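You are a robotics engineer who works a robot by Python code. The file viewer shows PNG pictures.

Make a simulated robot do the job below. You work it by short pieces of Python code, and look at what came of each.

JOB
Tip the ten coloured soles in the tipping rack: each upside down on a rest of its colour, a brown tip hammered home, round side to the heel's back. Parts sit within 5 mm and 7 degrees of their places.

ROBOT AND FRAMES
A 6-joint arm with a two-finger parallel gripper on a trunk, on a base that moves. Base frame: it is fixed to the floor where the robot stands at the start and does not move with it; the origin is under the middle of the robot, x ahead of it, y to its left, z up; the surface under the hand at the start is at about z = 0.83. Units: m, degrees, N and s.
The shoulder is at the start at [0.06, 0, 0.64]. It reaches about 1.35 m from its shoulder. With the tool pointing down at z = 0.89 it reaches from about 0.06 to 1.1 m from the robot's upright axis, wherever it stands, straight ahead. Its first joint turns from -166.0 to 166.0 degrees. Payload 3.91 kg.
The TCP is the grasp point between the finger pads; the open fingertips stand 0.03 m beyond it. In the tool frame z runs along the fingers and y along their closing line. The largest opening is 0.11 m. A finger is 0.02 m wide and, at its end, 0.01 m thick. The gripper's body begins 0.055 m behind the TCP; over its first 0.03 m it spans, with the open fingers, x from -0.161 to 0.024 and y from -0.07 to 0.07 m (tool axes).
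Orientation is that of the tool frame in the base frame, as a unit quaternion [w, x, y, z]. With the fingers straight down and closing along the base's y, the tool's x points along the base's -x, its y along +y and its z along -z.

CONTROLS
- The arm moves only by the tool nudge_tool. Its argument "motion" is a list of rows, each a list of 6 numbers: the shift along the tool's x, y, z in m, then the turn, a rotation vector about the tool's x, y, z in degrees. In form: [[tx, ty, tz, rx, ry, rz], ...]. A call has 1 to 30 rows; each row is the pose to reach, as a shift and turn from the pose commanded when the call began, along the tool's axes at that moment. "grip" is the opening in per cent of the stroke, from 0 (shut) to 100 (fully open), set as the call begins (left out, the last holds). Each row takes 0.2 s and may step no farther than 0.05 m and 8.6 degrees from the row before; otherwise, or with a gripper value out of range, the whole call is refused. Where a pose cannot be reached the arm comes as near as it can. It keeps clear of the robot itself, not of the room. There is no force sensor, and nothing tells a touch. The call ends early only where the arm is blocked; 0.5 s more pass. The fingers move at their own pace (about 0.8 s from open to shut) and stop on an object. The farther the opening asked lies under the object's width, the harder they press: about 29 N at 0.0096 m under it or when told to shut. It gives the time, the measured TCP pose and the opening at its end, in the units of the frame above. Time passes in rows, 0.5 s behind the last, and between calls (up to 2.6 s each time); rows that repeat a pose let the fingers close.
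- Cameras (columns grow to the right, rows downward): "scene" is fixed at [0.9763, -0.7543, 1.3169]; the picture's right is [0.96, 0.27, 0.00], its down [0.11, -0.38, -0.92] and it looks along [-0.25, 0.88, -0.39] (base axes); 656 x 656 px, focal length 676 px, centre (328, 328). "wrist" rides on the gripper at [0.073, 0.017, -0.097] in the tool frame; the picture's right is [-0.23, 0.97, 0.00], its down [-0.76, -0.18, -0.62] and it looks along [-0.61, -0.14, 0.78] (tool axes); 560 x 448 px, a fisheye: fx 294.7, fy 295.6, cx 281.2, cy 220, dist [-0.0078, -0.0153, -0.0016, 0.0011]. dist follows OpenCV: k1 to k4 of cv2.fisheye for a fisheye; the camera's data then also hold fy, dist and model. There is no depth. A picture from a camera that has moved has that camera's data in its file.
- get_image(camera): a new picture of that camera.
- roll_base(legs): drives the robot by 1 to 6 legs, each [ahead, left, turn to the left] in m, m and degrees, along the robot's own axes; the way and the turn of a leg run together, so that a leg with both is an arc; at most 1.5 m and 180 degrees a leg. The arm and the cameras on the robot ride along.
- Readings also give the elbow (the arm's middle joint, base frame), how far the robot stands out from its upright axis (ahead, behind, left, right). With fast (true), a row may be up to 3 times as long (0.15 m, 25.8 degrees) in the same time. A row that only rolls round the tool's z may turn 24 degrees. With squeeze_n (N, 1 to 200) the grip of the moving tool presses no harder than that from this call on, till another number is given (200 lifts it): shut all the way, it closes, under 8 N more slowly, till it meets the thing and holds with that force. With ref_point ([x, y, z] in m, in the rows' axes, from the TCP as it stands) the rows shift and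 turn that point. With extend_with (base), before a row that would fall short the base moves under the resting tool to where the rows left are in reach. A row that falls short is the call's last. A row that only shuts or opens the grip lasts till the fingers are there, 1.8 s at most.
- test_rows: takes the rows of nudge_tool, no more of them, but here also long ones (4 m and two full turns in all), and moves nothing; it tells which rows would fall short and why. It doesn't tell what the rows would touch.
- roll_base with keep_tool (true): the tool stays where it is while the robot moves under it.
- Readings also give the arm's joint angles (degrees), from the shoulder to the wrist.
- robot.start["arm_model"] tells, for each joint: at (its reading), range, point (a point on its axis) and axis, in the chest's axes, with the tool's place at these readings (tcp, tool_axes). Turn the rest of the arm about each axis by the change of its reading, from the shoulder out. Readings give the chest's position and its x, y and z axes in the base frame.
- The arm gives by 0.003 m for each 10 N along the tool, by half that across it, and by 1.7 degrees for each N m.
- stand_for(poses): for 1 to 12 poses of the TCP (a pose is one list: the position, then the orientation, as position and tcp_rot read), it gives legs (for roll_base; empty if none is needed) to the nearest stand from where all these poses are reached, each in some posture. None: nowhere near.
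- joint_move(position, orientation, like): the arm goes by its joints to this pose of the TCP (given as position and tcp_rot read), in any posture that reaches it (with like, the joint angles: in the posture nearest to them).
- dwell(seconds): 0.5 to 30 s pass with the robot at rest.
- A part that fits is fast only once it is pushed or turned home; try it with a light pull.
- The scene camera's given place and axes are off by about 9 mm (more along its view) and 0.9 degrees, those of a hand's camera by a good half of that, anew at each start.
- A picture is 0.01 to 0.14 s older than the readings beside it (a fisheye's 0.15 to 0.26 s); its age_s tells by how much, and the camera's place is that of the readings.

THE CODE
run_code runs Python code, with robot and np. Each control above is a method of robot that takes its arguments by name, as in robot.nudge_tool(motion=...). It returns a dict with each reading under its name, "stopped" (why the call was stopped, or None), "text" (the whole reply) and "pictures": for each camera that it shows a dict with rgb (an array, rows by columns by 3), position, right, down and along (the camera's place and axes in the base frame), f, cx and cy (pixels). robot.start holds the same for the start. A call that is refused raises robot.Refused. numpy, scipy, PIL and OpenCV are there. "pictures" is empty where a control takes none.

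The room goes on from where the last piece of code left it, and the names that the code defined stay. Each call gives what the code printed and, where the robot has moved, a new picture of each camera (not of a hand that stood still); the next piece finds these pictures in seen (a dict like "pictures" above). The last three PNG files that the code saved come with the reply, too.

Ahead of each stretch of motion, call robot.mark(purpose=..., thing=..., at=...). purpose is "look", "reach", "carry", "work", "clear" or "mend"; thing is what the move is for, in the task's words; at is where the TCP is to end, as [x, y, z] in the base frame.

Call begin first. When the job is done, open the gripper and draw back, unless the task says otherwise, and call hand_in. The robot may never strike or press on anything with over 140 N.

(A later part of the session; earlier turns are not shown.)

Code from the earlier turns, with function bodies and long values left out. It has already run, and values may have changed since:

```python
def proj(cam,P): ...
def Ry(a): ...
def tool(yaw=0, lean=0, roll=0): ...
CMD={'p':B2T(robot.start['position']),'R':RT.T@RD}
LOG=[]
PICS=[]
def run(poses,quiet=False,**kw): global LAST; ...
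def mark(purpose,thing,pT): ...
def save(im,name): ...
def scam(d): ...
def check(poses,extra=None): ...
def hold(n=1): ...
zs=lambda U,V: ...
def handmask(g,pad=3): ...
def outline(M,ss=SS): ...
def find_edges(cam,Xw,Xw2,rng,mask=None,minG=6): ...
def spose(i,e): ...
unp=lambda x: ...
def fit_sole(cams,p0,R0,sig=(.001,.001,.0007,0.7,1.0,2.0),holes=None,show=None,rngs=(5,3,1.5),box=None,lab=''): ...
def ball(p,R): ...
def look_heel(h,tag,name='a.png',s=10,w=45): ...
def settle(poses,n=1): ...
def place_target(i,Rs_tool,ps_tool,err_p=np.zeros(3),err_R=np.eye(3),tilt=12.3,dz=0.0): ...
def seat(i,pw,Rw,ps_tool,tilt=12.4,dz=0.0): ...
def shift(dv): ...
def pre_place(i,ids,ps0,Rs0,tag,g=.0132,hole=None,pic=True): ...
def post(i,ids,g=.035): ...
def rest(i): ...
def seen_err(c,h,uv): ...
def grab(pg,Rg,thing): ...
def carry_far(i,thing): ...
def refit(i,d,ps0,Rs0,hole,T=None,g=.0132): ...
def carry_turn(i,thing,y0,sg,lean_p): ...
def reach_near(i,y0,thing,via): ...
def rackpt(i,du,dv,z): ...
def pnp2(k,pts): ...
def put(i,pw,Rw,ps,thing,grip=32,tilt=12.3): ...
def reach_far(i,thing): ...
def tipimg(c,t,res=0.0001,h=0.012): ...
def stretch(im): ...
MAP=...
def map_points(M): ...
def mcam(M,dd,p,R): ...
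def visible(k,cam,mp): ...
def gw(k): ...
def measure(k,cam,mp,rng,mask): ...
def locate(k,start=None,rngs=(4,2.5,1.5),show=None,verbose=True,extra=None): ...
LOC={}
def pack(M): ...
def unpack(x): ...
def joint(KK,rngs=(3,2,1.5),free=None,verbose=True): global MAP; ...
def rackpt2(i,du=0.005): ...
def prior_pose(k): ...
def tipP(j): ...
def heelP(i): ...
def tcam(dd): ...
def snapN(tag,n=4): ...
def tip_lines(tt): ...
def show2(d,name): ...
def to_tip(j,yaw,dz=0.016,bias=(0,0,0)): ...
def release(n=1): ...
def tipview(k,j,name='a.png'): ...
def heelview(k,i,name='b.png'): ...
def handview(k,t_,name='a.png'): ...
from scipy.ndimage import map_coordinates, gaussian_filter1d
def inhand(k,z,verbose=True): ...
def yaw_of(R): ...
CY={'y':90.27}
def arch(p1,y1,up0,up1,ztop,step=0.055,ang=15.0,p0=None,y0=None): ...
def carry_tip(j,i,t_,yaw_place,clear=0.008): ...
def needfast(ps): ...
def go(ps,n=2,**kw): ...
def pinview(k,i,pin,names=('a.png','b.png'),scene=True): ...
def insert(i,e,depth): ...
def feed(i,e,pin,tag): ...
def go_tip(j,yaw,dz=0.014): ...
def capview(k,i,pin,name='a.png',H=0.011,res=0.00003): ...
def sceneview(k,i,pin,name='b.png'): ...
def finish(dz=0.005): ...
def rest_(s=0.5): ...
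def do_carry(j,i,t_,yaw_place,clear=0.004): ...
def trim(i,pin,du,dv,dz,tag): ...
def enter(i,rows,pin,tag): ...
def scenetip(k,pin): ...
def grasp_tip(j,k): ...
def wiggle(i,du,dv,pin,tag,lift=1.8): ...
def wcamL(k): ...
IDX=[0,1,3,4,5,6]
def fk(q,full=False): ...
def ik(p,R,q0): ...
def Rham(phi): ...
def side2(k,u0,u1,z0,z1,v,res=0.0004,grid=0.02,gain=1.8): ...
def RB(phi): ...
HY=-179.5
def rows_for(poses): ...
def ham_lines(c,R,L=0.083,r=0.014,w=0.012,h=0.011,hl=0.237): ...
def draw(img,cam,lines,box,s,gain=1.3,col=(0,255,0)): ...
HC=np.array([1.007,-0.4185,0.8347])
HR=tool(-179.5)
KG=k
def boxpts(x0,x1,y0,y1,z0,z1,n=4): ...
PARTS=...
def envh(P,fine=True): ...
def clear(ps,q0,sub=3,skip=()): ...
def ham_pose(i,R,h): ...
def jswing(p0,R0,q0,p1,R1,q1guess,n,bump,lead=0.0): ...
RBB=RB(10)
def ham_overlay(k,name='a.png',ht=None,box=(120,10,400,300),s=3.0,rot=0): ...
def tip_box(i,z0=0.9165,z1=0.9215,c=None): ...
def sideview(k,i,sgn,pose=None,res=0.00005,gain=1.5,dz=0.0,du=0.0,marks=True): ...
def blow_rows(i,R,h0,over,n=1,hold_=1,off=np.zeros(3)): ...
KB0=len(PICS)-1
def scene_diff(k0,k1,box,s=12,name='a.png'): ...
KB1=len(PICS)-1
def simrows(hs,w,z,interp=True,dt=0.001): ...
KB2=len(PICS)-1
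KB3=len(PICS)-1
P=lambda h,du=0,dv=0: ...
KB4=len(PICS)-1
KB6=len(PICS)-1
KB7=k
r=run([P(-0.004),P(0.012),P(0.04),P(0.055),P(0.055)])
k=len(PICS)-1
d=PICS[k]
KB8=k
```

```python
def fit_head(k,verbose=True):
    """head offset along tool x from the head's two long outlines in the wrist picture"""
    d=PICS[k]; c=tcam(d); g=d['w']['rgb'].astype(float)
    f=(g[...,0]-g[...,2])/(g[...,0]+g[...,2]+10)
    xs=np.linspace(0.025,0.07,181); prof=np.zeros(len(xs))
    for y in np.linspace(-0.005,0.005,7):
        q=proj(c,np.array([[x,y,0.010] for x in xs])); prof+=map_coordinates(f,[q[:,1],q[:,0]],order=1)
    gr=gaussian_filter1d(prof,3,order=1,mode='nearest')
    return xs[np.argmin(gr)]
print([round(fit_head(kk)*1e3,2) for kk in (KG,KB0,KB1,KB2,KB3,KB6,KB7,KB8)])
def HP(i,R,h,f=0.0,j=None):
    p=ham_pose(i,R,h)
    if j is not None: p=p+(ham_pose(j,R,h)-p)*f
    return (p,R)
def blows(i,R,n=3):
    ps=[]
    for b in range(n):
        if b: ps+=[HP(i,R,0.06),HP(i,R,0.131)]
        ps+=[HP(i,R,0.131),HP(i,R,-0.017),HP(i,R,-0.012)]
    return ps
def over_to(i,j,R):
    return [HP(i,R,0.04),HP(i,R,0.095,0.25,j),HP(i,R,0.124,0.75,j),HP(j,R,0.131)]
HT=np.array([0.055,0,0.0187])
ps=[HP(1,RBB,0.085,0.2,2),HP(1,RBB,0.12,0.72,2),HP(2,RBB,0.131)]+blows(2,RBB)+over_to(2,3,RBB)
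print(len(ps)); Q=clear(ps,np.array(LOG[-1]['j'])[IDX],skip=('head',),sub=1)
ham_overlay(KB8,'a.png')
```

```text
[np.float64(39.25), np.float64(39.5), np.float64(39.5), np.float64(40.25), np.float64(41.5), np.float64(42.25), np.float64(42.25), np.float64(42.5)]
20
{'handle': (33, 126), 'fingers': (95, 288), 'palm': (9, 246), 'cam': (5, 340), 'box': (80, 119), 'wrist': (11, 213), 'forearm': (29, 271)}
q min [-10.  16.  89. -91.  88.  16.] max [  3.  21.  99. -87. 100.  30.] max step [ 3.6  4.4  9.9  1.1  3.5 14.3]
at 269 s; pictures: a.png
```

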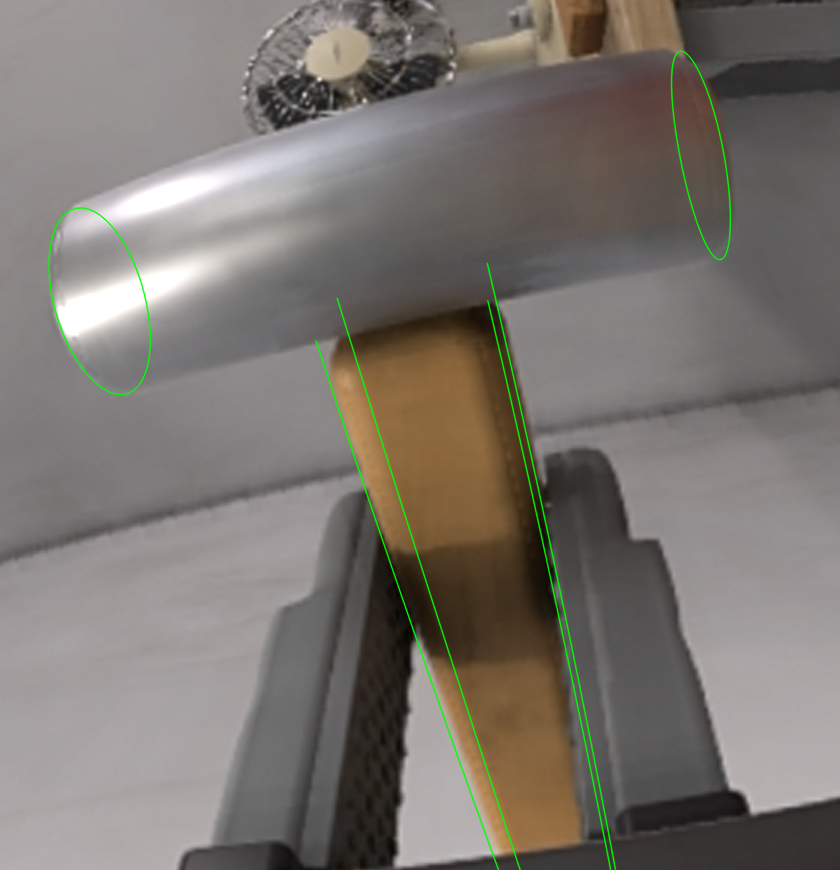

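```python
def strike(ps,i,tag):
    global HT
    k0=len(PICS)-1
    mark('work','brown tip',ham_pose(i,ps[0][1],0))
    r=run(ps,fast=True); print(r['stopped'])
    snapN(tag,4); k=len(PICS)-1; LOC[k]=prior_pose(k)
    x=fit_head(k)+0.0129; print('head x',round(x*1e3,1))
    if abs(x-HT[0])<0.006: HT=np.array([x,0,HT[2]])
    return k0,k,r
def heelbox(k,i,w=20):
    u,v=proj(scam(PICS[k]),heelP(i)[None])[0]; u,v=int(u),int(v)
    return (u-w,v-int(w*0.8),u+w,v+int(w*1.7))
k0,k,r=strike(ps,2,'B2')
scene_diff(102,k,heelbox(k,2),name='a.png')
ham_overlay(k,'b.png')
```

```text
t 273.7 n 20 p [ 0.7703 -0.2129  1.0918] err mm [ 1.8 -1.7 -1.7] rot [-0.16  0.03 -0.16] g 0.0237 j [-9.3, 15.5, 0.0, 90.2, -87.3, 99.8, 16.2] STOP None
None
head x 60.9
at 274 s; pictures: scene, wrist, a.png, b.png
```

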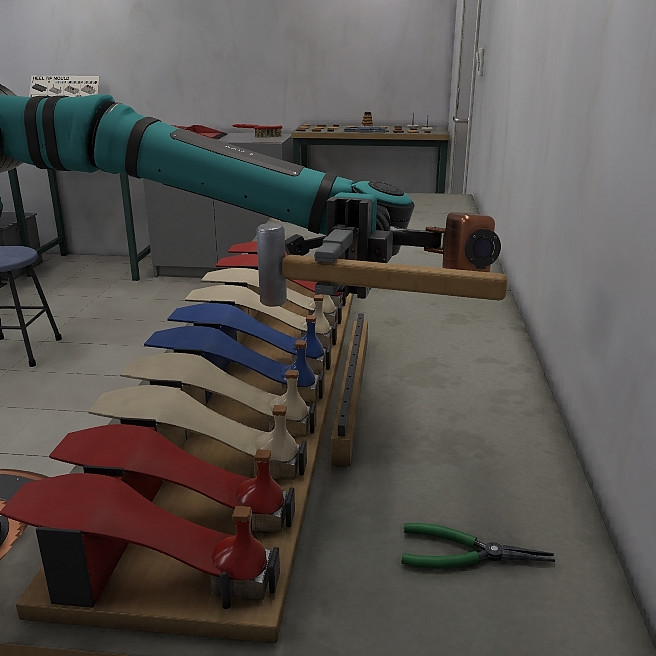

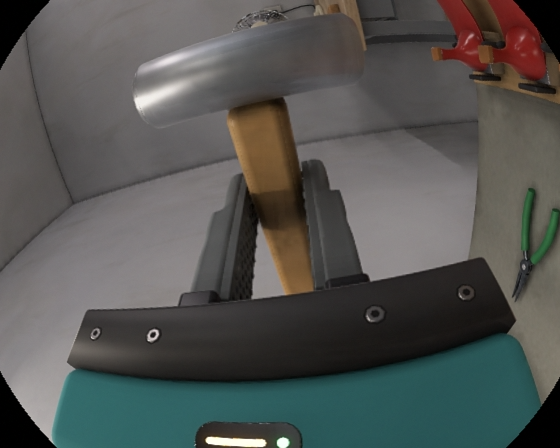

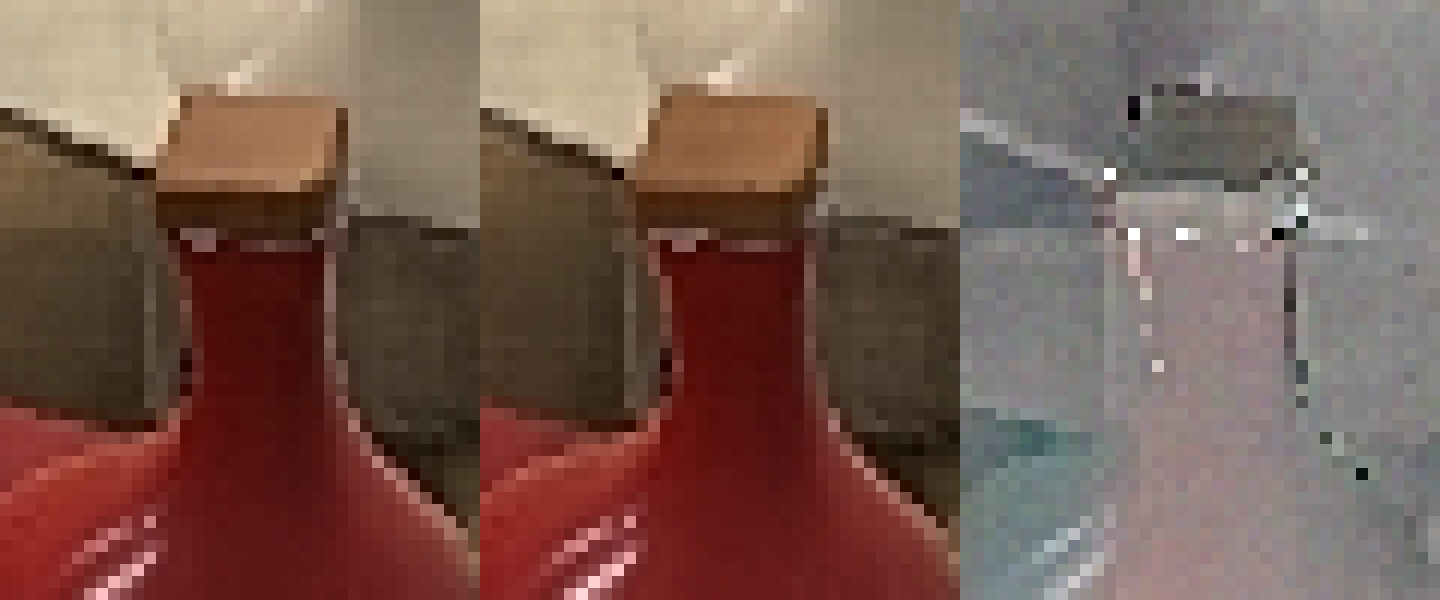

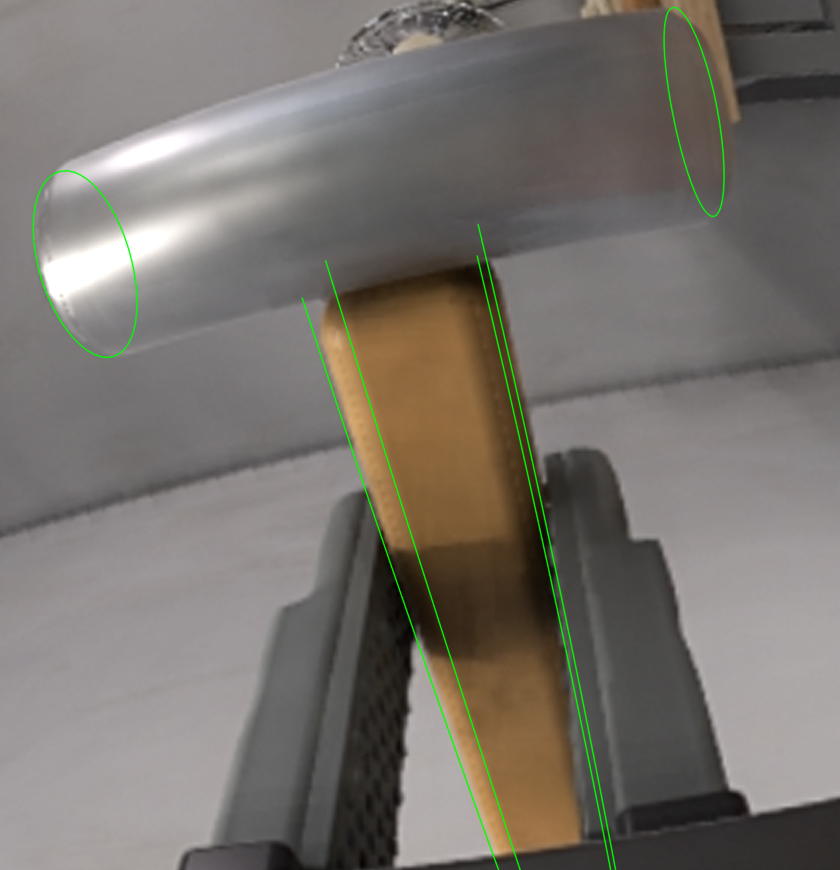

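```python
def blows(i,R,n=3):
    ps=[]
    for b in range(n):
        if b: ps+=[HP(i,R,0.075),HP(i,R,0.131)]
        ps+=[HP(i,R,0.131),HP(i,R,-0.017),HP(i,R,-0.009),HP(i,R,0.008)]
    return ps
def over_to(i,j,R):
    return [HP(i,R,0.06,0.08,j),HP(i,R,0.112,0.55,j),HP(j,R,0.131)]
HT=np.array([0.0605,0,0.0175])
ps=[HP(3,RBB,0.131)]+blows(3,RBB)+over_to(3,4,RBB)
k0,k,r=strike(ps,3,'B3')
scene_diff(102,k,heelbox(k,3,17),name='a.png')
ham_overlay(k,'b.png',box=(110,0,390,290))
```

```text
t 278.3 n 20 p [ 0.7746 -0.1213  1.0893] err mm [ 0.9  1.3 -4.2] rot [ 0.21 -0.2   0.  ] g 0.0237 j [-16.3, 16.3, 0.0, 89.0, -85.1, 106.3, 16.6] STOP None
None
head x 62.2
at 278 s; pictures: scene, wrist, a.png, b.png
```

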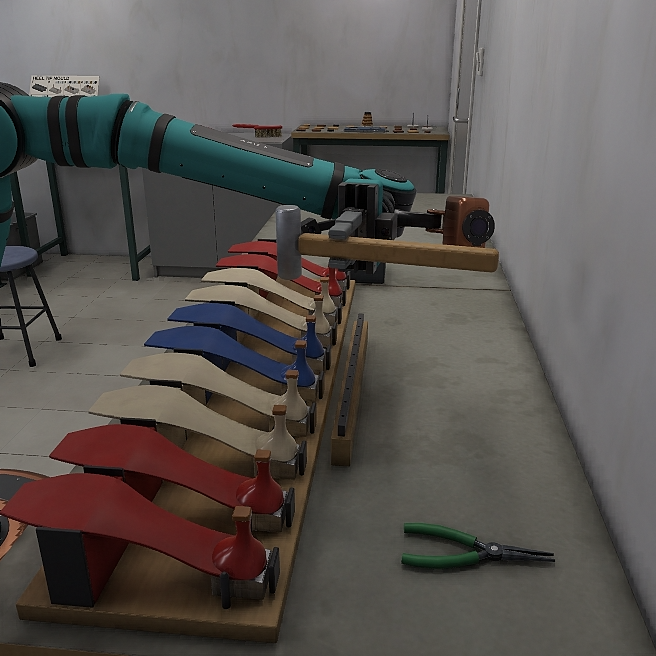

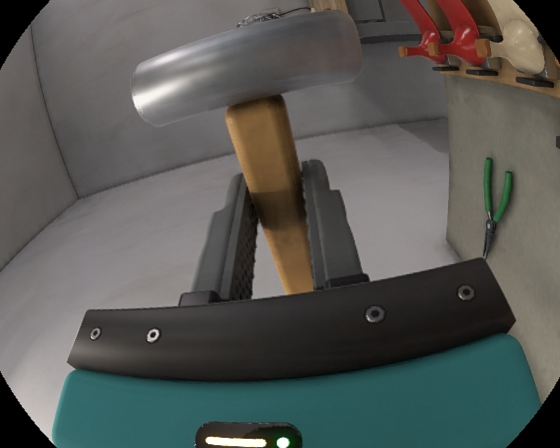

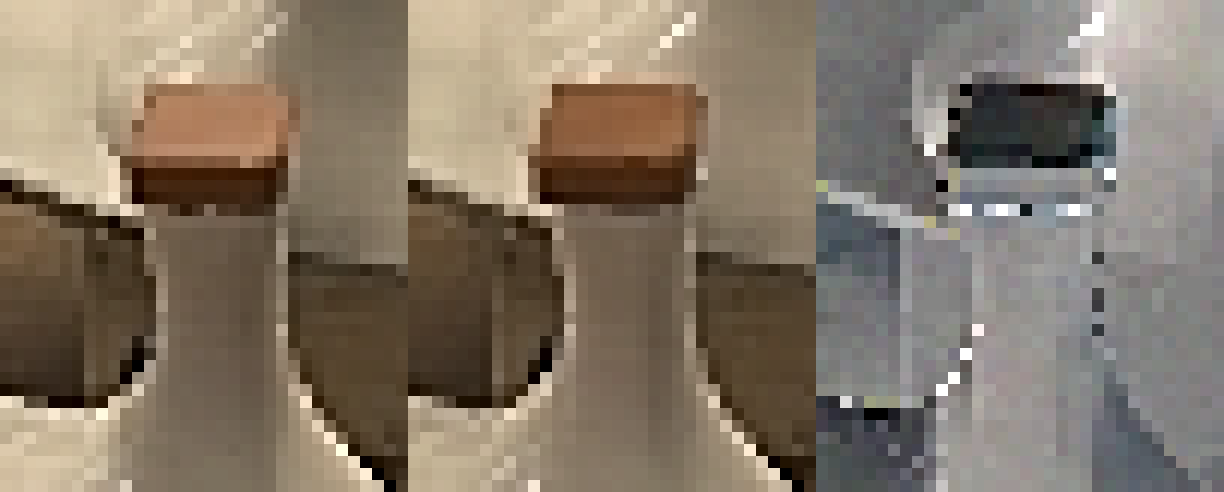

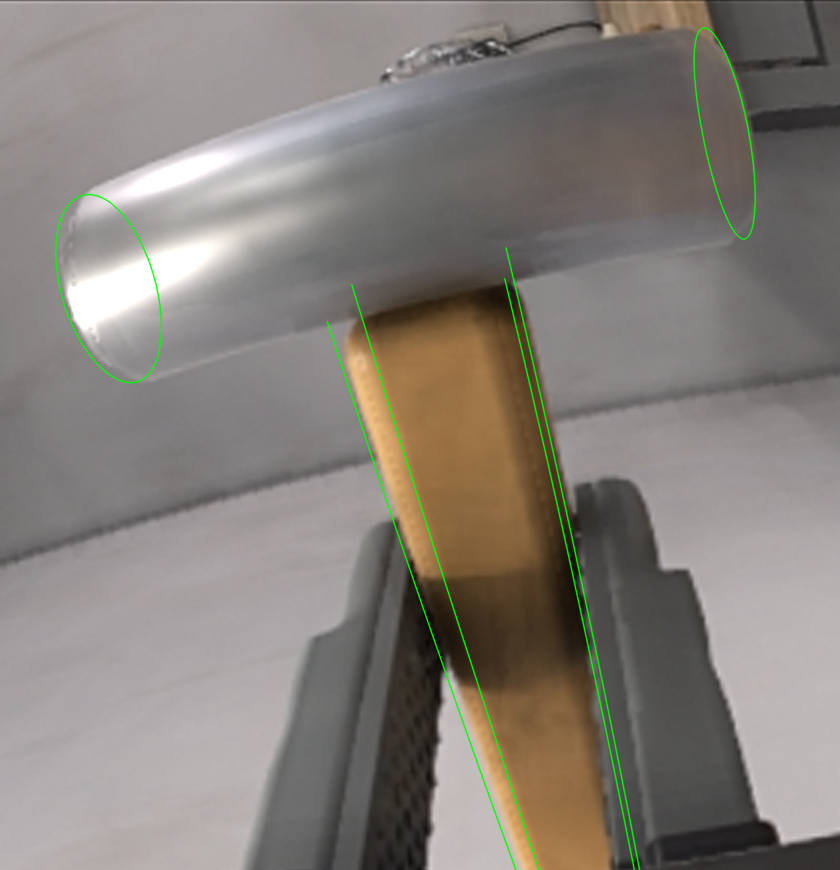

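```python
HT=np.array([0.0615,0,0.0175])
ps=[HP(4,RBB,0.131)]+blows(4,RBB)+over_to(4,5,RBB)
k0,k,r=strike(ps,4,'B4')
scene_diff(102,k,heelbox(k,4,15),name='a.png')
assert r['stopped'] is None
ps=[HP(5,RBB,0.131)]+blows(5,RBB)+[HP(5,RBB,0.05),HP(5,RBB,0.07)]
Q=clear(ps,np.array(LOG[-1]['j'])[IDX],skip=('head',),sub=1)
t_=robot.test_rows(motion=rows_for(ps))['text']; print(t_[:200]); assert 'every row' in t_
k0,k,r=strike(ps,5,'B5')
scene_diff(96,k,heelbox(k,5,14),name='b.png')
ham_overlay(k,'c.png',box=(110,0,390,290))
```

```text
t 282.8 n 20 p [ 0.7732 -0.0321  1.0887] err mm [ 1.2 -1.3 -4.8] rot [ 0.32 -0.05 -0.16] g 0.0237 j [-22.9, 17.8, 0.0, 87.1, -83.3, 112.7, 16.7] STOP None
None
head x 62.6
{'handle': (33, 121), 'fingers': (38, 284), 'palm': (12, 241), 'cam': (5, 336), 'box': (80, 115), 'wrist': (11, 208), 'forearm': (19, 266)}
q min [-23.  18.  86. -84. 111.  16.] max [-23.  22.  96. -78. 113.  31.] max step [ 0.2  4.2 10.   5.6  2.3 15.1]
every row is in reach
t 287.0 n 19 p [ 0.7747 -0.0269  1.0314] err mm [ 1.6  4.1 -1.1] rot [-0.16  0.03  0.  ] g 0.0237 j [-23.2, 19.4, 0.0, 91.1, -81.1, 112.3, 22.6] STOP None
None
head x 66.2
at 287 s; pictures: scene, wrist, a.png, b.png, c.png
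```

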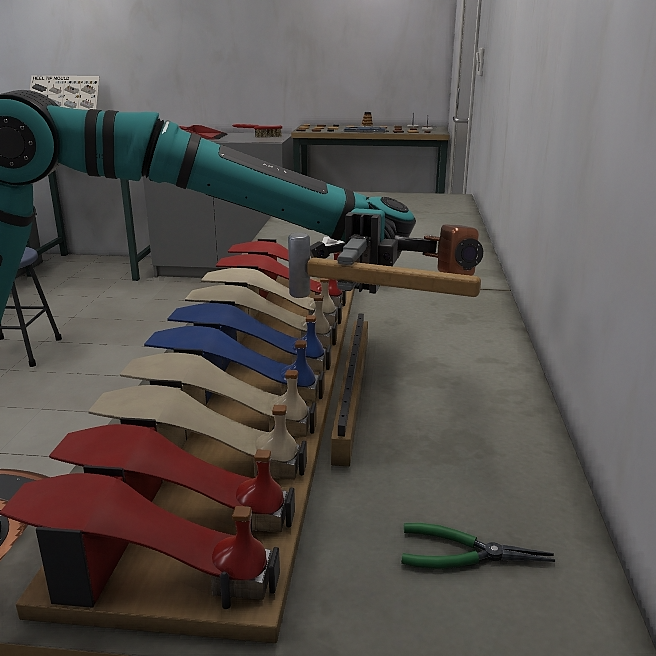

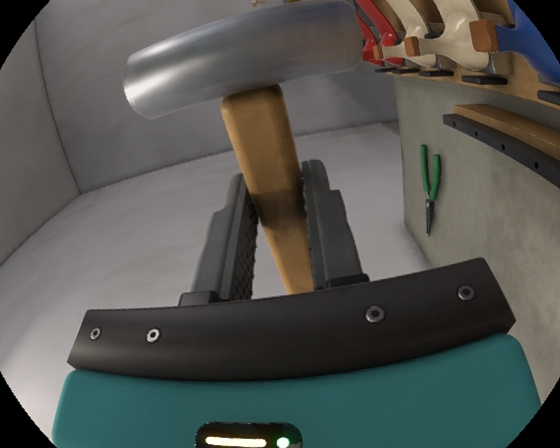

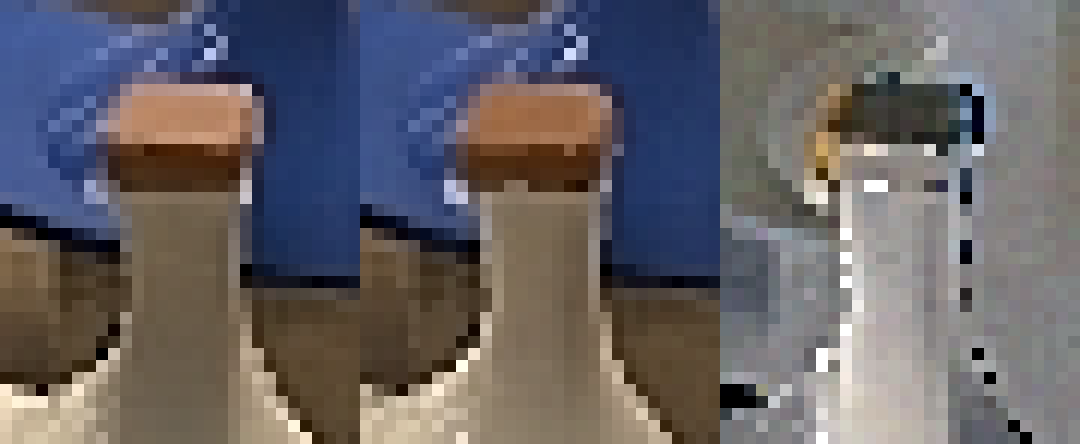

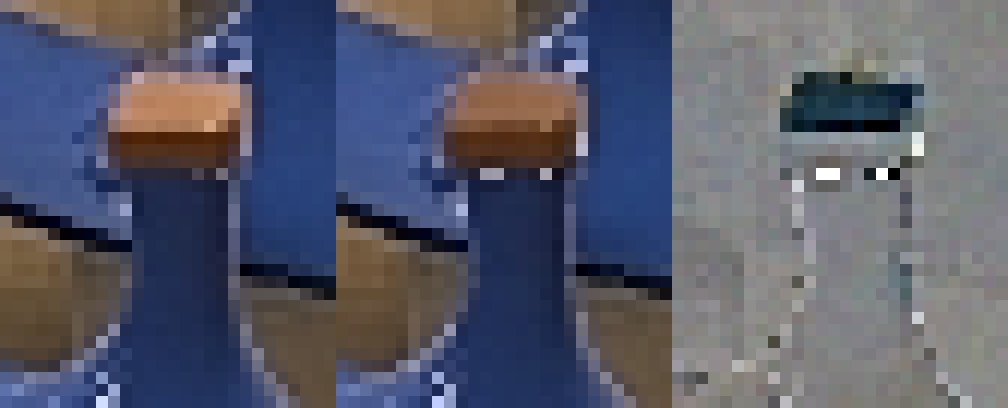

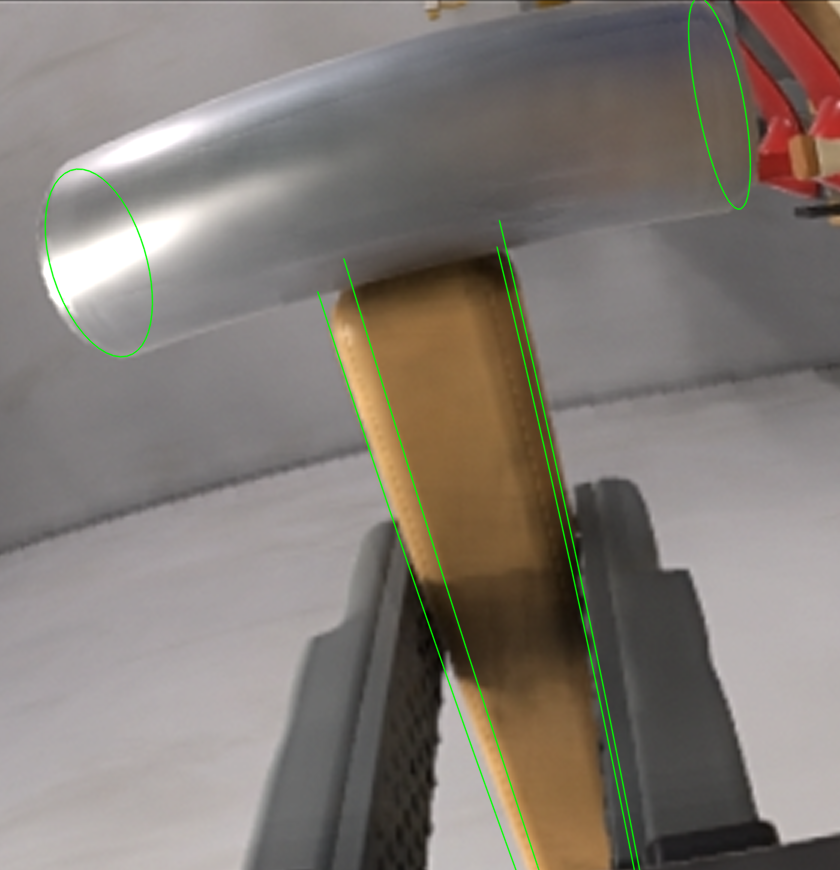

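```python
rest_(); snapN('B5s',4); k=len(PICS)-1; d=PICS[k]; LOC[k]=prior_pose(k)
pt,Rt=LOC[k]
def both(ht,rot,k):
    d=PICS[k]; pt,Rt=LOC[k]
    L=ham_lines(ht,Ry(rot),L=0.081,w=0.0115,h=0.009)
    a=draw(d['w']['rgb'],tcam(d),L,(110,0,390,290),3)
    LW=[pt+(Rt@P.T).T for P in L]
    q=proj(scam(d),np.vstack(LW)); x0,y0=(q.min(0)-12).astype(int); x1,y1=(q.max(0)+12).astype(int)
    b=draw(d['s']['rgb'],scam(d),LW,(x0,y0,x1,y1),1400/(x1-x0),gain=1.6)
    save(a,'a.png'); save(b,'b.png')
both(np.array([0.066,0,0.0135]),4,k)
print(Ry(4)@[1,0,0])
```

```text
t 287.5 err [ 1.7  4.1 -1.3] [-23.2, 19.4, 0.0, 91.2, -81.2, 112.3, 22.6]
[ 0.9976  0.     -0.0698]
at 287 s; pictures: scene, wrist, a.png, b.png
```

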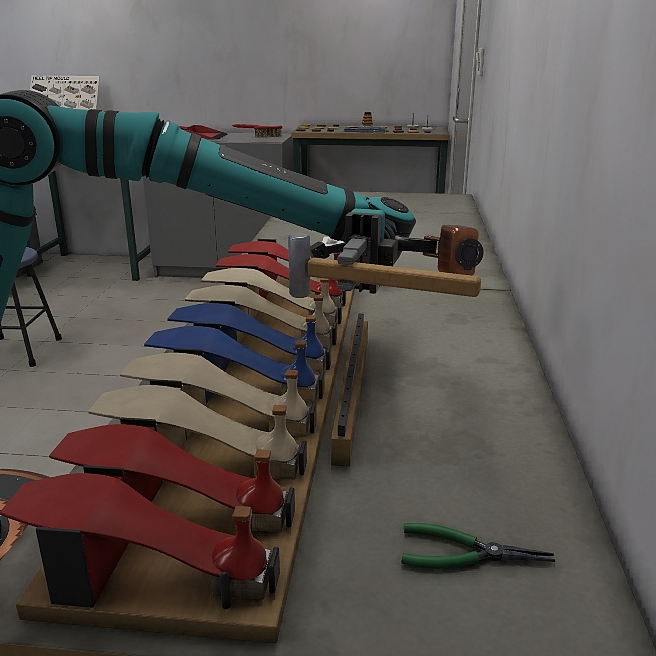

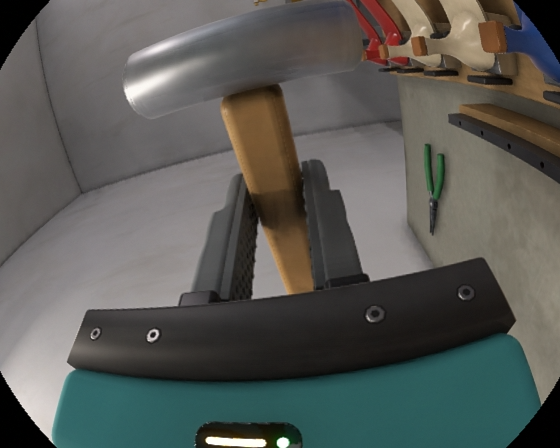

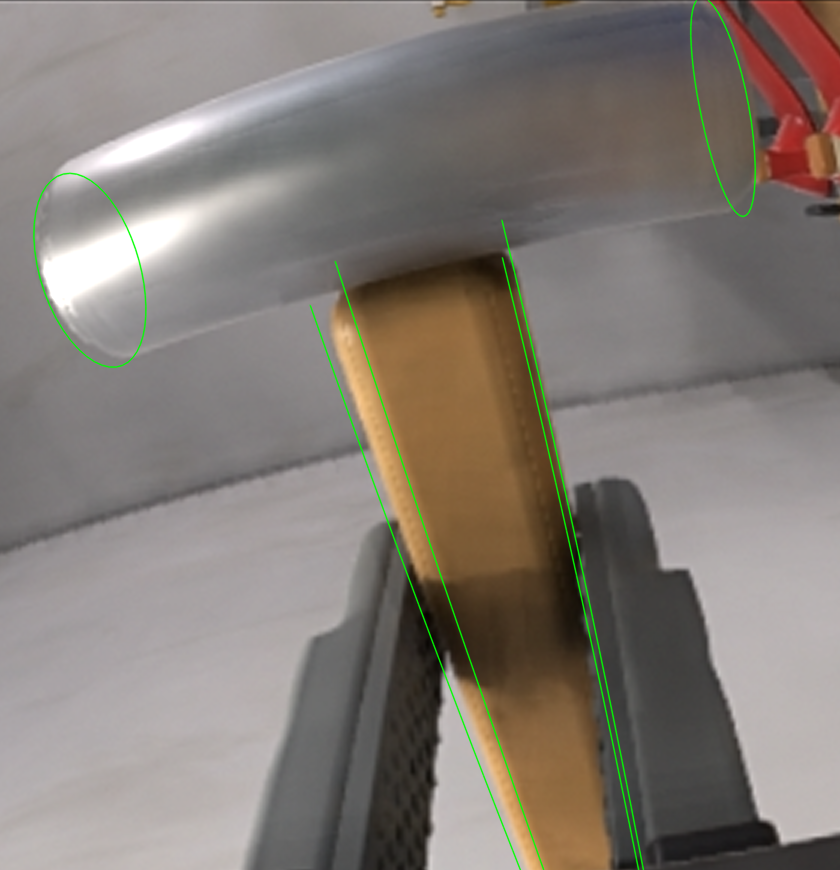

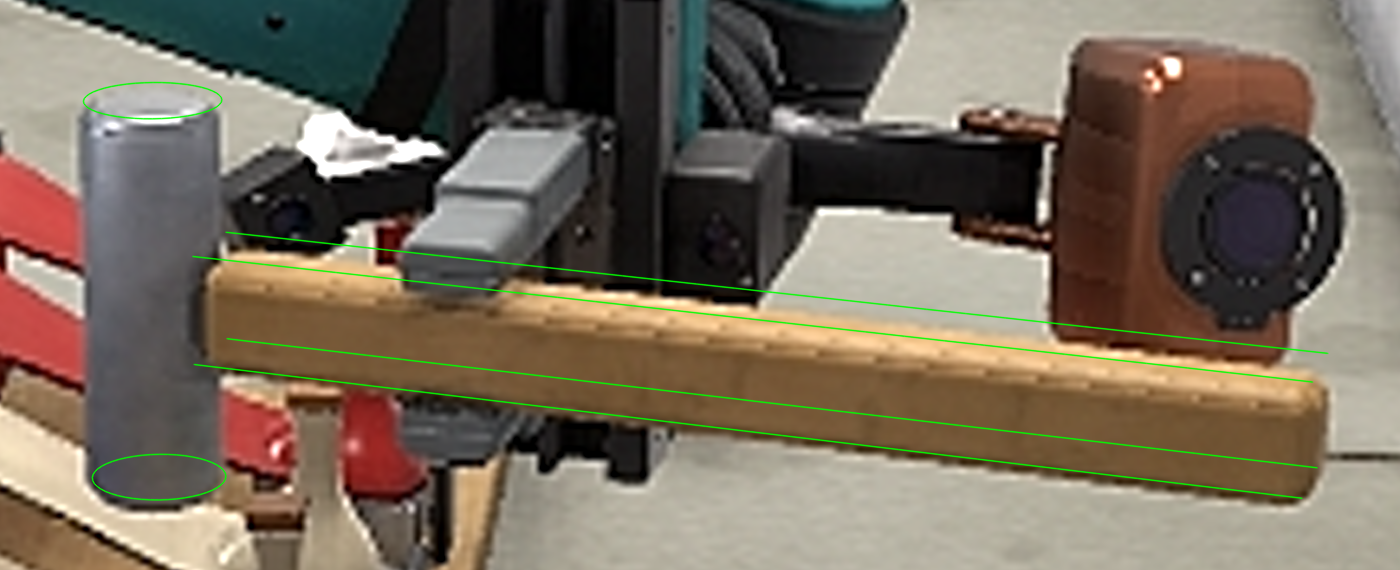

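```python
HT=np.array([0.067,0,0.015])
def setparts(x):
    PARTS['head']=boxpts(x-0.014,x+0.014,-0.041,0.041,0.0,0.033); PARTS['handle']=boxpts(x-0.238,x-0.012,-0.012,0.012,0.008,0.042,8)
setparts(0.067)
qn=np.array(LOG[-1]['j'])[IDX]
Rv=tool(HY); pdown=np.array([1.007-0.067,-0.4184,0.8535+0.035])
sw,_=jswing(CMD['p'],CMD['R'],qn,pdown+[0,0,0.02],Rv,[15,42,46,0,91,155],19,[0.01,0,0.075])
sw=sw[:-1]+[(pdown+[0,0,0.014],Rv),(pdown+[0,0,0.004],Rv),(pdown,Rv)]
Q=clear(sw,qn,sub=2)
t_=robot.test_rows(motion=rows_for(sw))['text']; print(t_[:200])
for p,R in sw: print(np.round(p,3),np.round(R[:,0],2))
```

```text
{'head': (21, 54), 'handle': (26, 81), 'fingers': (38, 119), 'palm': (100, 78), 'cam': (70, 23), 'box': (106, 54), 'wrist': (115, 50), 'forearm': (96, 114)}
q min [-23.  20.  48. -80.  89.  24.] max [ 15.  41.  90.  -0. 112. 155.] max step [2.4 1.6 4.1 5.3 2.9 9.1]
every row is in reach
[ 0.777 -0.037  1.034] [-0.98  0.19 -0.03]
[ 0.785 -0.051  1.037] [-0.97  0.22 -0.1 ]
[ 0.797 -0.073  1.039] [-0.93  0.28 -0.22]
[ 0.81  -0.097  1.04 ] [-0.87  0.37 -0.34]
[ 0.823 -0.121  1.039] [-0.77  0.46 -0.44]
[ 0.835 -0.144  1.036] [-0.65  0.55 -0.53]
[ 0.846 -0.166  1.031] [-0.5   0.64 -0.59]
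[ 0.857 -0.189  1.024] [-0.33  0.71 -0.63]
[ 0.868 -0.211  1.016] [-0.15  0.76 -0.64]
[ 0.878 -0.233  1.007] [ 0.05  0.78 -0.62]
[ 0.889 -0.256  0.997] [ 0.24  0.78 -0.58]
[ 0.898 -0.278  0.985] [ 0.43  0.74 -0.52]
[ 0.908 -0.302  0.973] [ 0.6   0.67 -0.44]
[ 0.916 -0.326  0.96 ] [ 0.75  0.57 -0.34]
[ 0.924 -0.35   0.947] [ 0.86  0.44 -0.24]
[ 0.931 -0.376  0.932] [ 0.95  0.29 -0.14]
[ 0.936 -0.398  0.92 ] [ 0.99  0.14 -0.06]
[ 0.939 -0.413  0.912] [ 1.    0.04 -0.02]
[ 0.94  -0.418  0.903] [1.   0.01 0.  ]
[ 0.94  -0.418  0.893] [1.   0.01 0.  ]
[ 0.94  -0.418  0.889] [1.   0.01 0.  ]
at 287 s; pictures: scene, wrist
```

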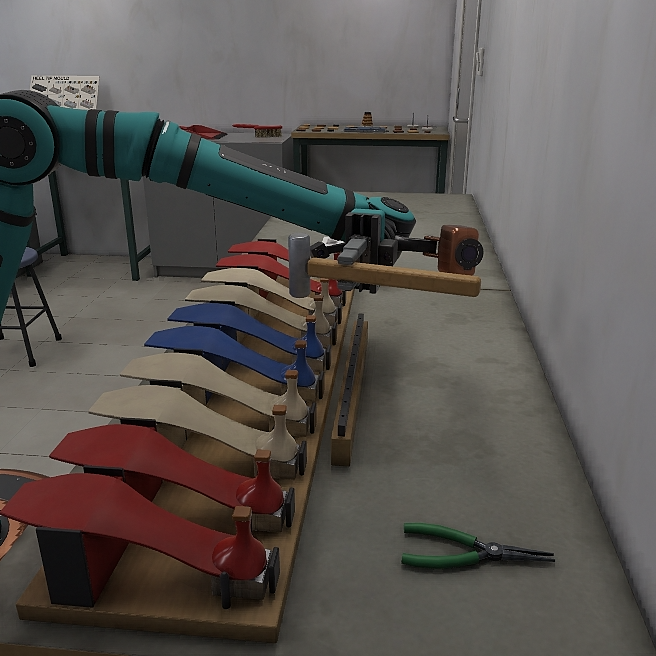

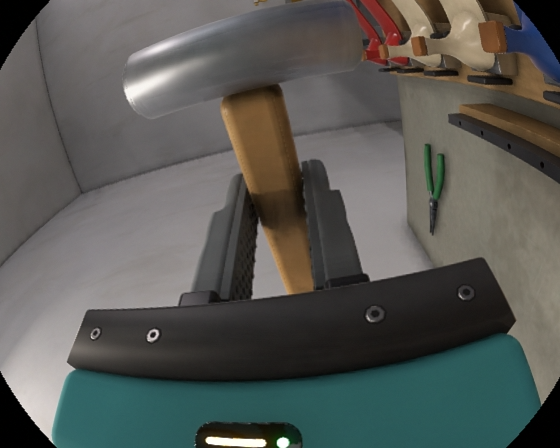

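```python
pdown=np.array([0.940,-0.4184,0.9135])
sw,_=jswing(CMD['p'],CMD['R'],qn,pdown,Rv,[15,42,46,0,91,155],19,[0.005,0,0.07])
Q=clear(sw,qn,sub=1)
mark('carry','hammer',[0.940,-0.4184,0.8535])
r=go(sw,2); CY['y']=HY
snapN('ham_back',4); k=len(PICS)-1; LOC[k]=prior_pose(k)
both(np.array([0.067,0,0.015]),4,k)
```

```text
{'head': (45, 54), 'handle': (50, 81), 'fingers': (57, 121), 'palm': (100, 81), 'cam': (70, 26), 'box': (131, 59), 'wrist': (117, 54), 'forearm': (98, 118)}
q min [-23.  20.  47. -80.  92.  24.] max [ 15.  41.  90.  -0. 112. 155.] max step [2.4 1.5 3.9 5.2 2.7 9. ]
t 291.9 n 21 p [ 0.9378 -0.4197  0.9138] err mm [-2.2 -1.3  0.3] rot [0.07 0.91 0.25] g 0.0237 j [15.5, 40.5, 0.0, 47.4, -0.3, 92.5, 154.3] STOP None
at 292 s; pictures: scene, wrist, a.png, b.png
```

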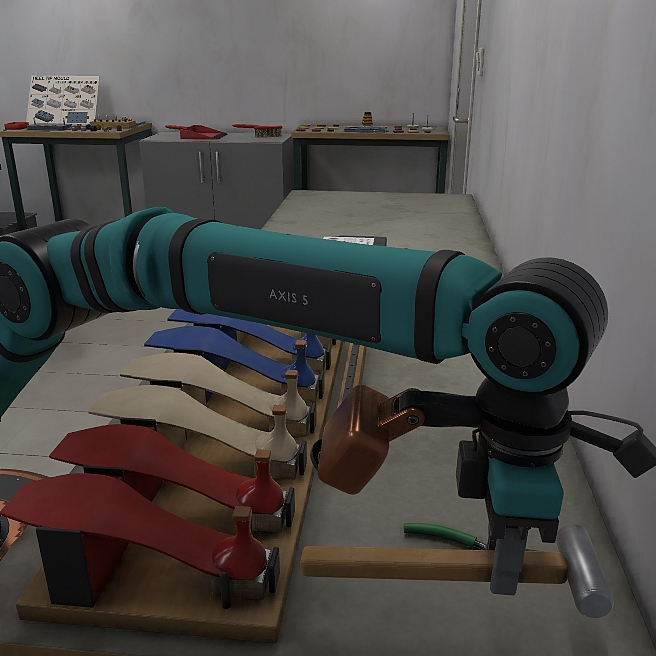

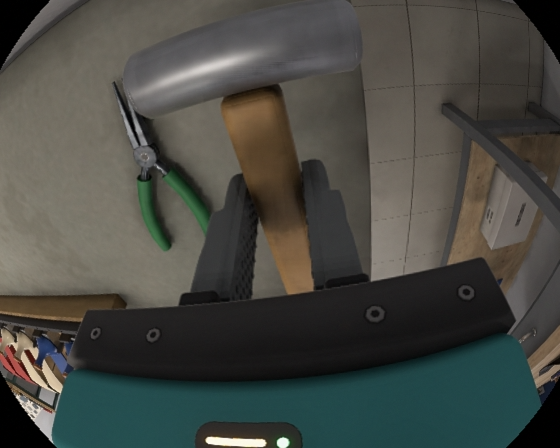

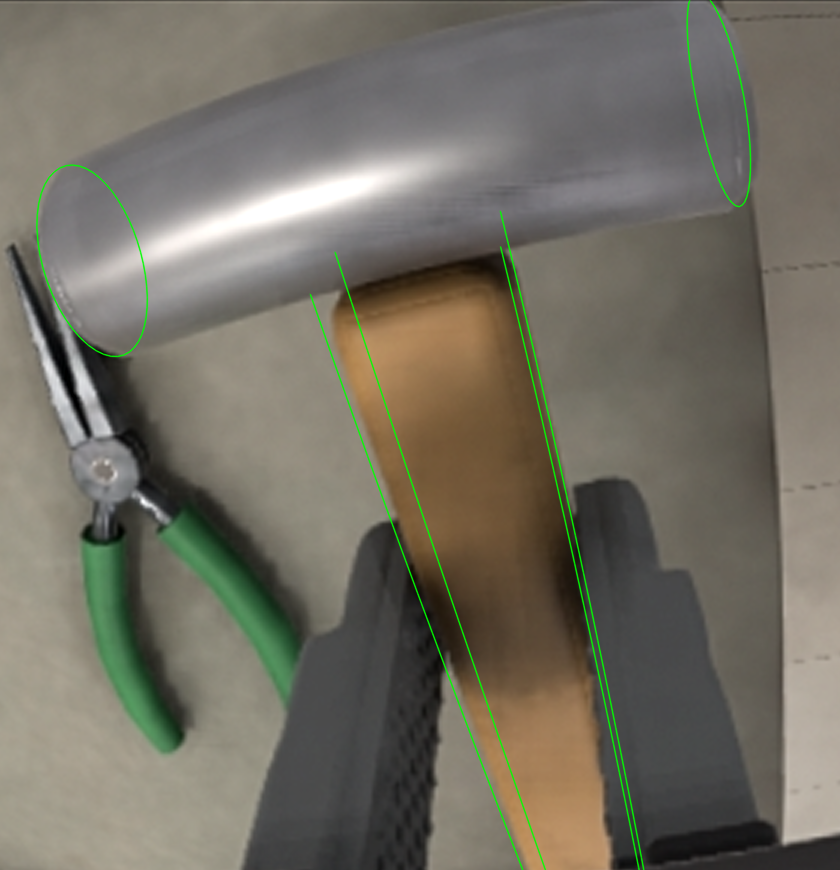

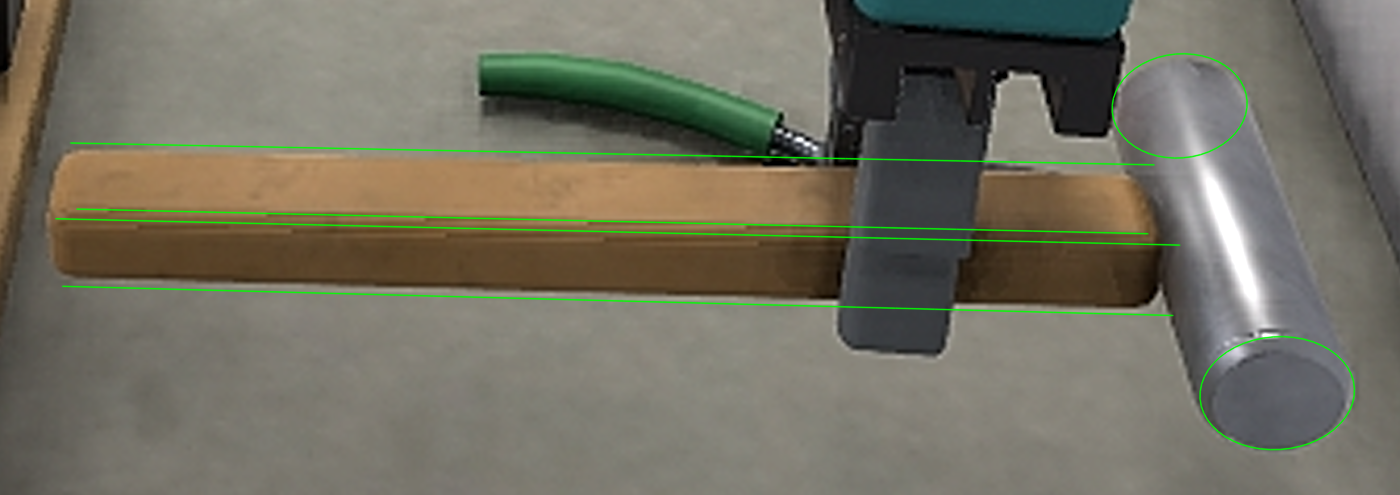

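```python
Rl=Rv@Ry(-2.0); p0=CMD['p'].copy(); pe=np.array([0.9415,-0.418,0.8535])
ps=[(p0+(pe-p0)*f,Rv@Ry(-2.0*min(1,f*1.3))) for f in (0.15,0.48,0.78,0.94,1.0)]
mark('carry','hammer',pe)
run(settle(ps,1))
mark('clear','hammer',pe+[0,0,0.05])
run(hold(1),grip=42)
snapN('ham_down',3); k=len(PICS)-1; d=PICS[k]; LOC[k]=prior_pose(k)
L=ham_lines(HC,HR@Ry(1.2),L=0.081,w=0.0115,h=0.009)
save(draw(d['w']['rgb'],wcamL(k),L,(110,0,390,290),3),'a.png')
save(draw(d['s']['rgb'],scam(d),L,(290,560,620,656),3.6),'b.png')
```

```text
t 294.1 n 6 p [ 0.9421 -0.4186  0.8521] err mm [ 0.6 -0.6 -1.4] rot [ 0.17 -0.06  0.13] g 0.0237 j [15.4, 40.8, 0.0, 53.3, -0.7, 87.2, 154.8] STOP None
t 294.7 n 1 p [ 0.9413 -0.4183  0.8526] err mm [-0.2 -0.3 -0.9] rot [ 0.17 -0.06  0.13] g 0.0457 j [15.3, 40.8, 0.0, 53.3, -0.7, 87.3, 154.8] STOP None
at 295 s; pictures: scene, wrist, a.png, b.png
```

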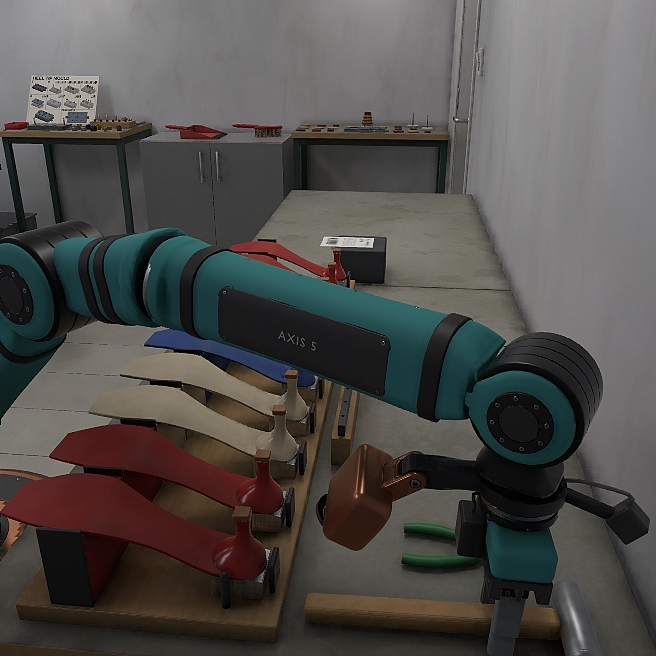

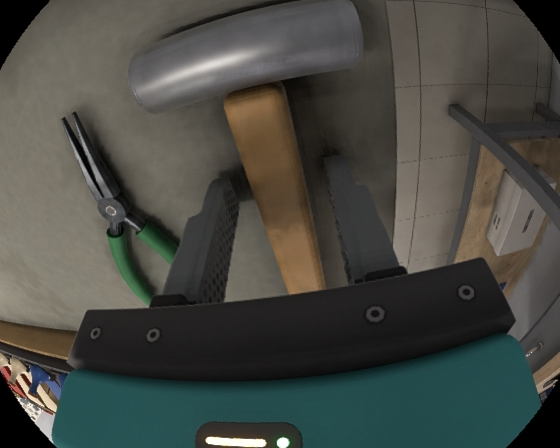

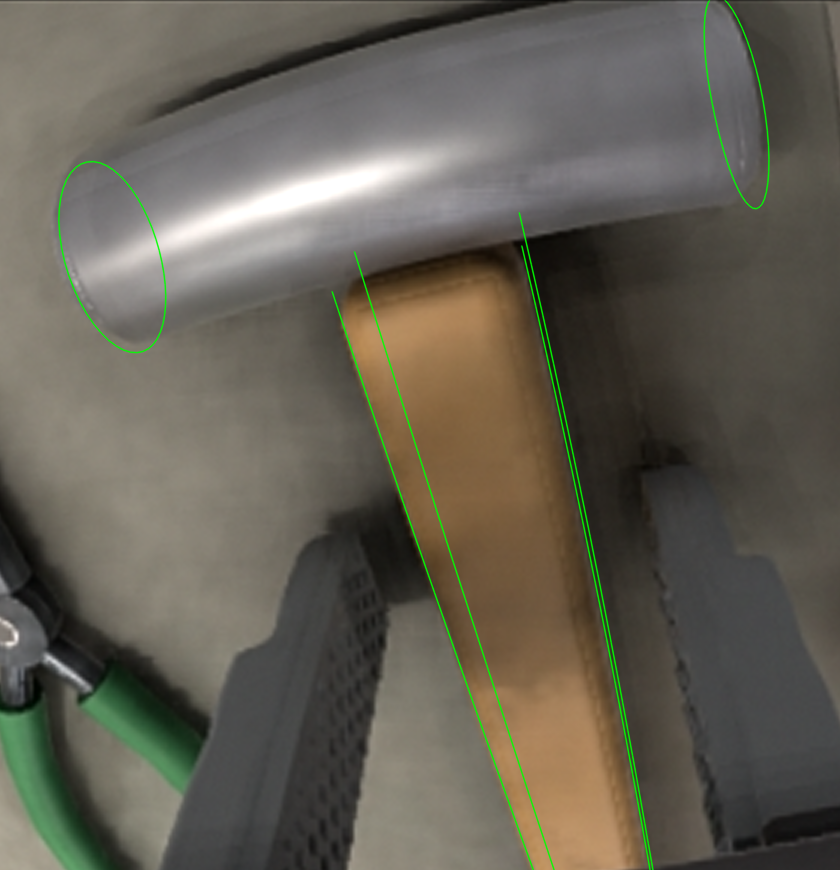

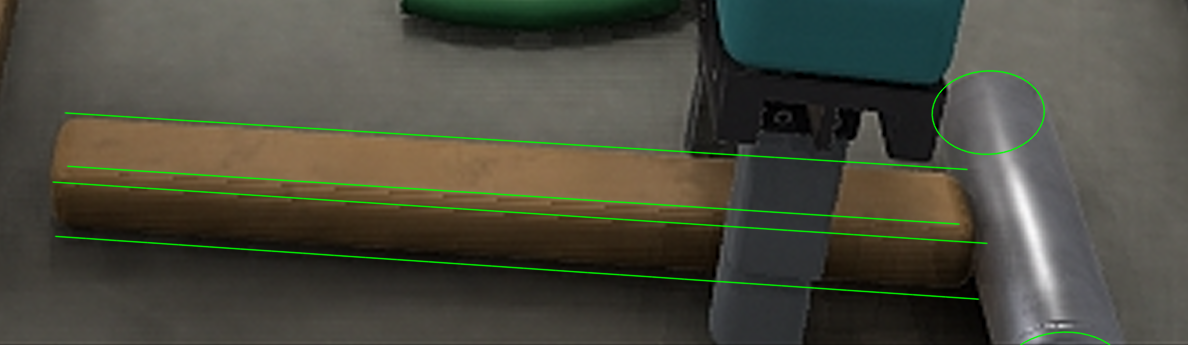

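```python
h=heelP(2); gp=np.array([h[0]-0.0005,h[1],0.9473])
ps=arch(gp+[0,0,0.012],-180+MAP['soles'][1,2],0.03,0.004,0.99)
check(ps)
mark('reach','brown tip',gp)
r=go(ps,1,grip=26); rest_()
snapN('pull_a',4); k=len(PICS)-1; d=PICS[k]
try:
    res=locate(k); LOC[k]=res[:2]
except Exception as e:
    print(e); LOC[k]=prior_pose(k)
pt,Rt=LOC[k]
print('tip top in tool',np.round(Rt.T@(np.array([h[0],h[1],0.921])-pt)*1e3,2))
save(draw(d['w']['rgb'],wcamL(k),tip_box(2,0.916,0.921),(235,130,325,220),9,gain=1.6),'a.png')
```

```text
Traceback (most recent call last):
  File "code150", line 3, in <module>
    check(ps)
    ~~~~~^^^^
  File "code13", line 9, in check
    Q=p+HP@R.T
        ~~^~~~
ValueError: matmul: Input operand 0 does not have enough dimensions (has 0, gufunc core with signature (n?,k),(k,m?)->(n?,m?) requires 1)
at 295 s; pictures: none, as the robot has not moved
```

```python
import types
mine={'HP','TH','HW','HT','HC','HR','HL','HY','HG','AT','PT','AX','RNG','CH','CHR','TOP','DH','RA','RB','ZH','PARTS','PIN','P','L','Q','IDX','MBT','draw','clear','go','both','strike','blows','trim','enter','finish','release','insert','feed','fk','ik','arch','CY','KH','KG','KP','am'}
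def names(co):
    s=set(co.co_names)
    for c in co.co_consts:
        if isinstance(c,types.CodeType): s|=names(c)
    return s
for n,f in list(globals().items()):
    if isinstance(f,types.FunctionType) and f.__code__.co_filename.startswith('code') and int(f.__code__.co_filename[4:])<66:
        s=names(f.__code__)&mine
        if s: print(n,f.__code__.co_filename,s)
```

```text
check code13 {'HP'}
at 295 s; pictures: none, as the robot has not moved
```

```python
def check(ps,extra=None): return clear(ps,np.array(LOG[-1]['j'])[IDX],sub=1,skip=('head','handle'))
h=heelP(2); gp=np.array([h[0]-0.0005,h[1],0.9473])
ps=arch(gp+[0,0,0.012],-180+MAP['soles'][1,2],0.03,0.004,0.99)
Q=check(ps); print(len(ps))
mark('reach','brown tip',gp)
r=go(ps,1,grip=26); rest_()
snapN('pull_a',4); k=len(PICS)-1; d=PICS[k]
try:
    res=locate(k); LOC[k]=res[:2]
except Exception as e:
    print(e); LOC[k]=prior_pose(k)
pt,Rt=LOC[k]
print('tip top in tool',np.round(Rt.T@(np.array([h[0],h[1],0.921])-pt)*1e3,2))
save(draw(d['w']['rgb'],wcamL(k),tip_box(2,0.916,0.921),(235,130,325,220),9,gain=1.6),'a.png')
```

```text
{'fingers': (7, 124), 'palm': (78, 104), 'cam': (133, 37), 'box': (80, 214), 'wrist': (190, 76), 'forearm': (113, 136)}
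q min [ 15.  12.  43.  -0.  80. 155.] max [ 16.  41.  87.  -0.  96. 155.] max step [ 0.1  7.1 11.7  0.7  4.6  0.1]
12
t 297.5 n 13 p [ 0.7106 -0.3128  0.9594] err mm [0.1 0.7 0.1] rot [0.01 0.11 0.23] g 0.0287 j [15.6, 11.8, 0.0, 87.5, 0.1, 80.5, 155.0] STOP None
t 298.0 err [-0.2  0.7 -0.2] [15.6, 11.8, 0.0, 87.6, 0.1, 80.5, 155.0]
125 pull_a n 119 inl 115 true-cmd rot [-0.06 -0.01  0.25] mm [0.6 1.9 1. ] sd [0.3 0.2 0.3] prior [0.4 2.2 0.3]
tip top in tool [-0.08  1.9  39.3 ]
at 298 s; pictures: scene, wrist, a.png
```

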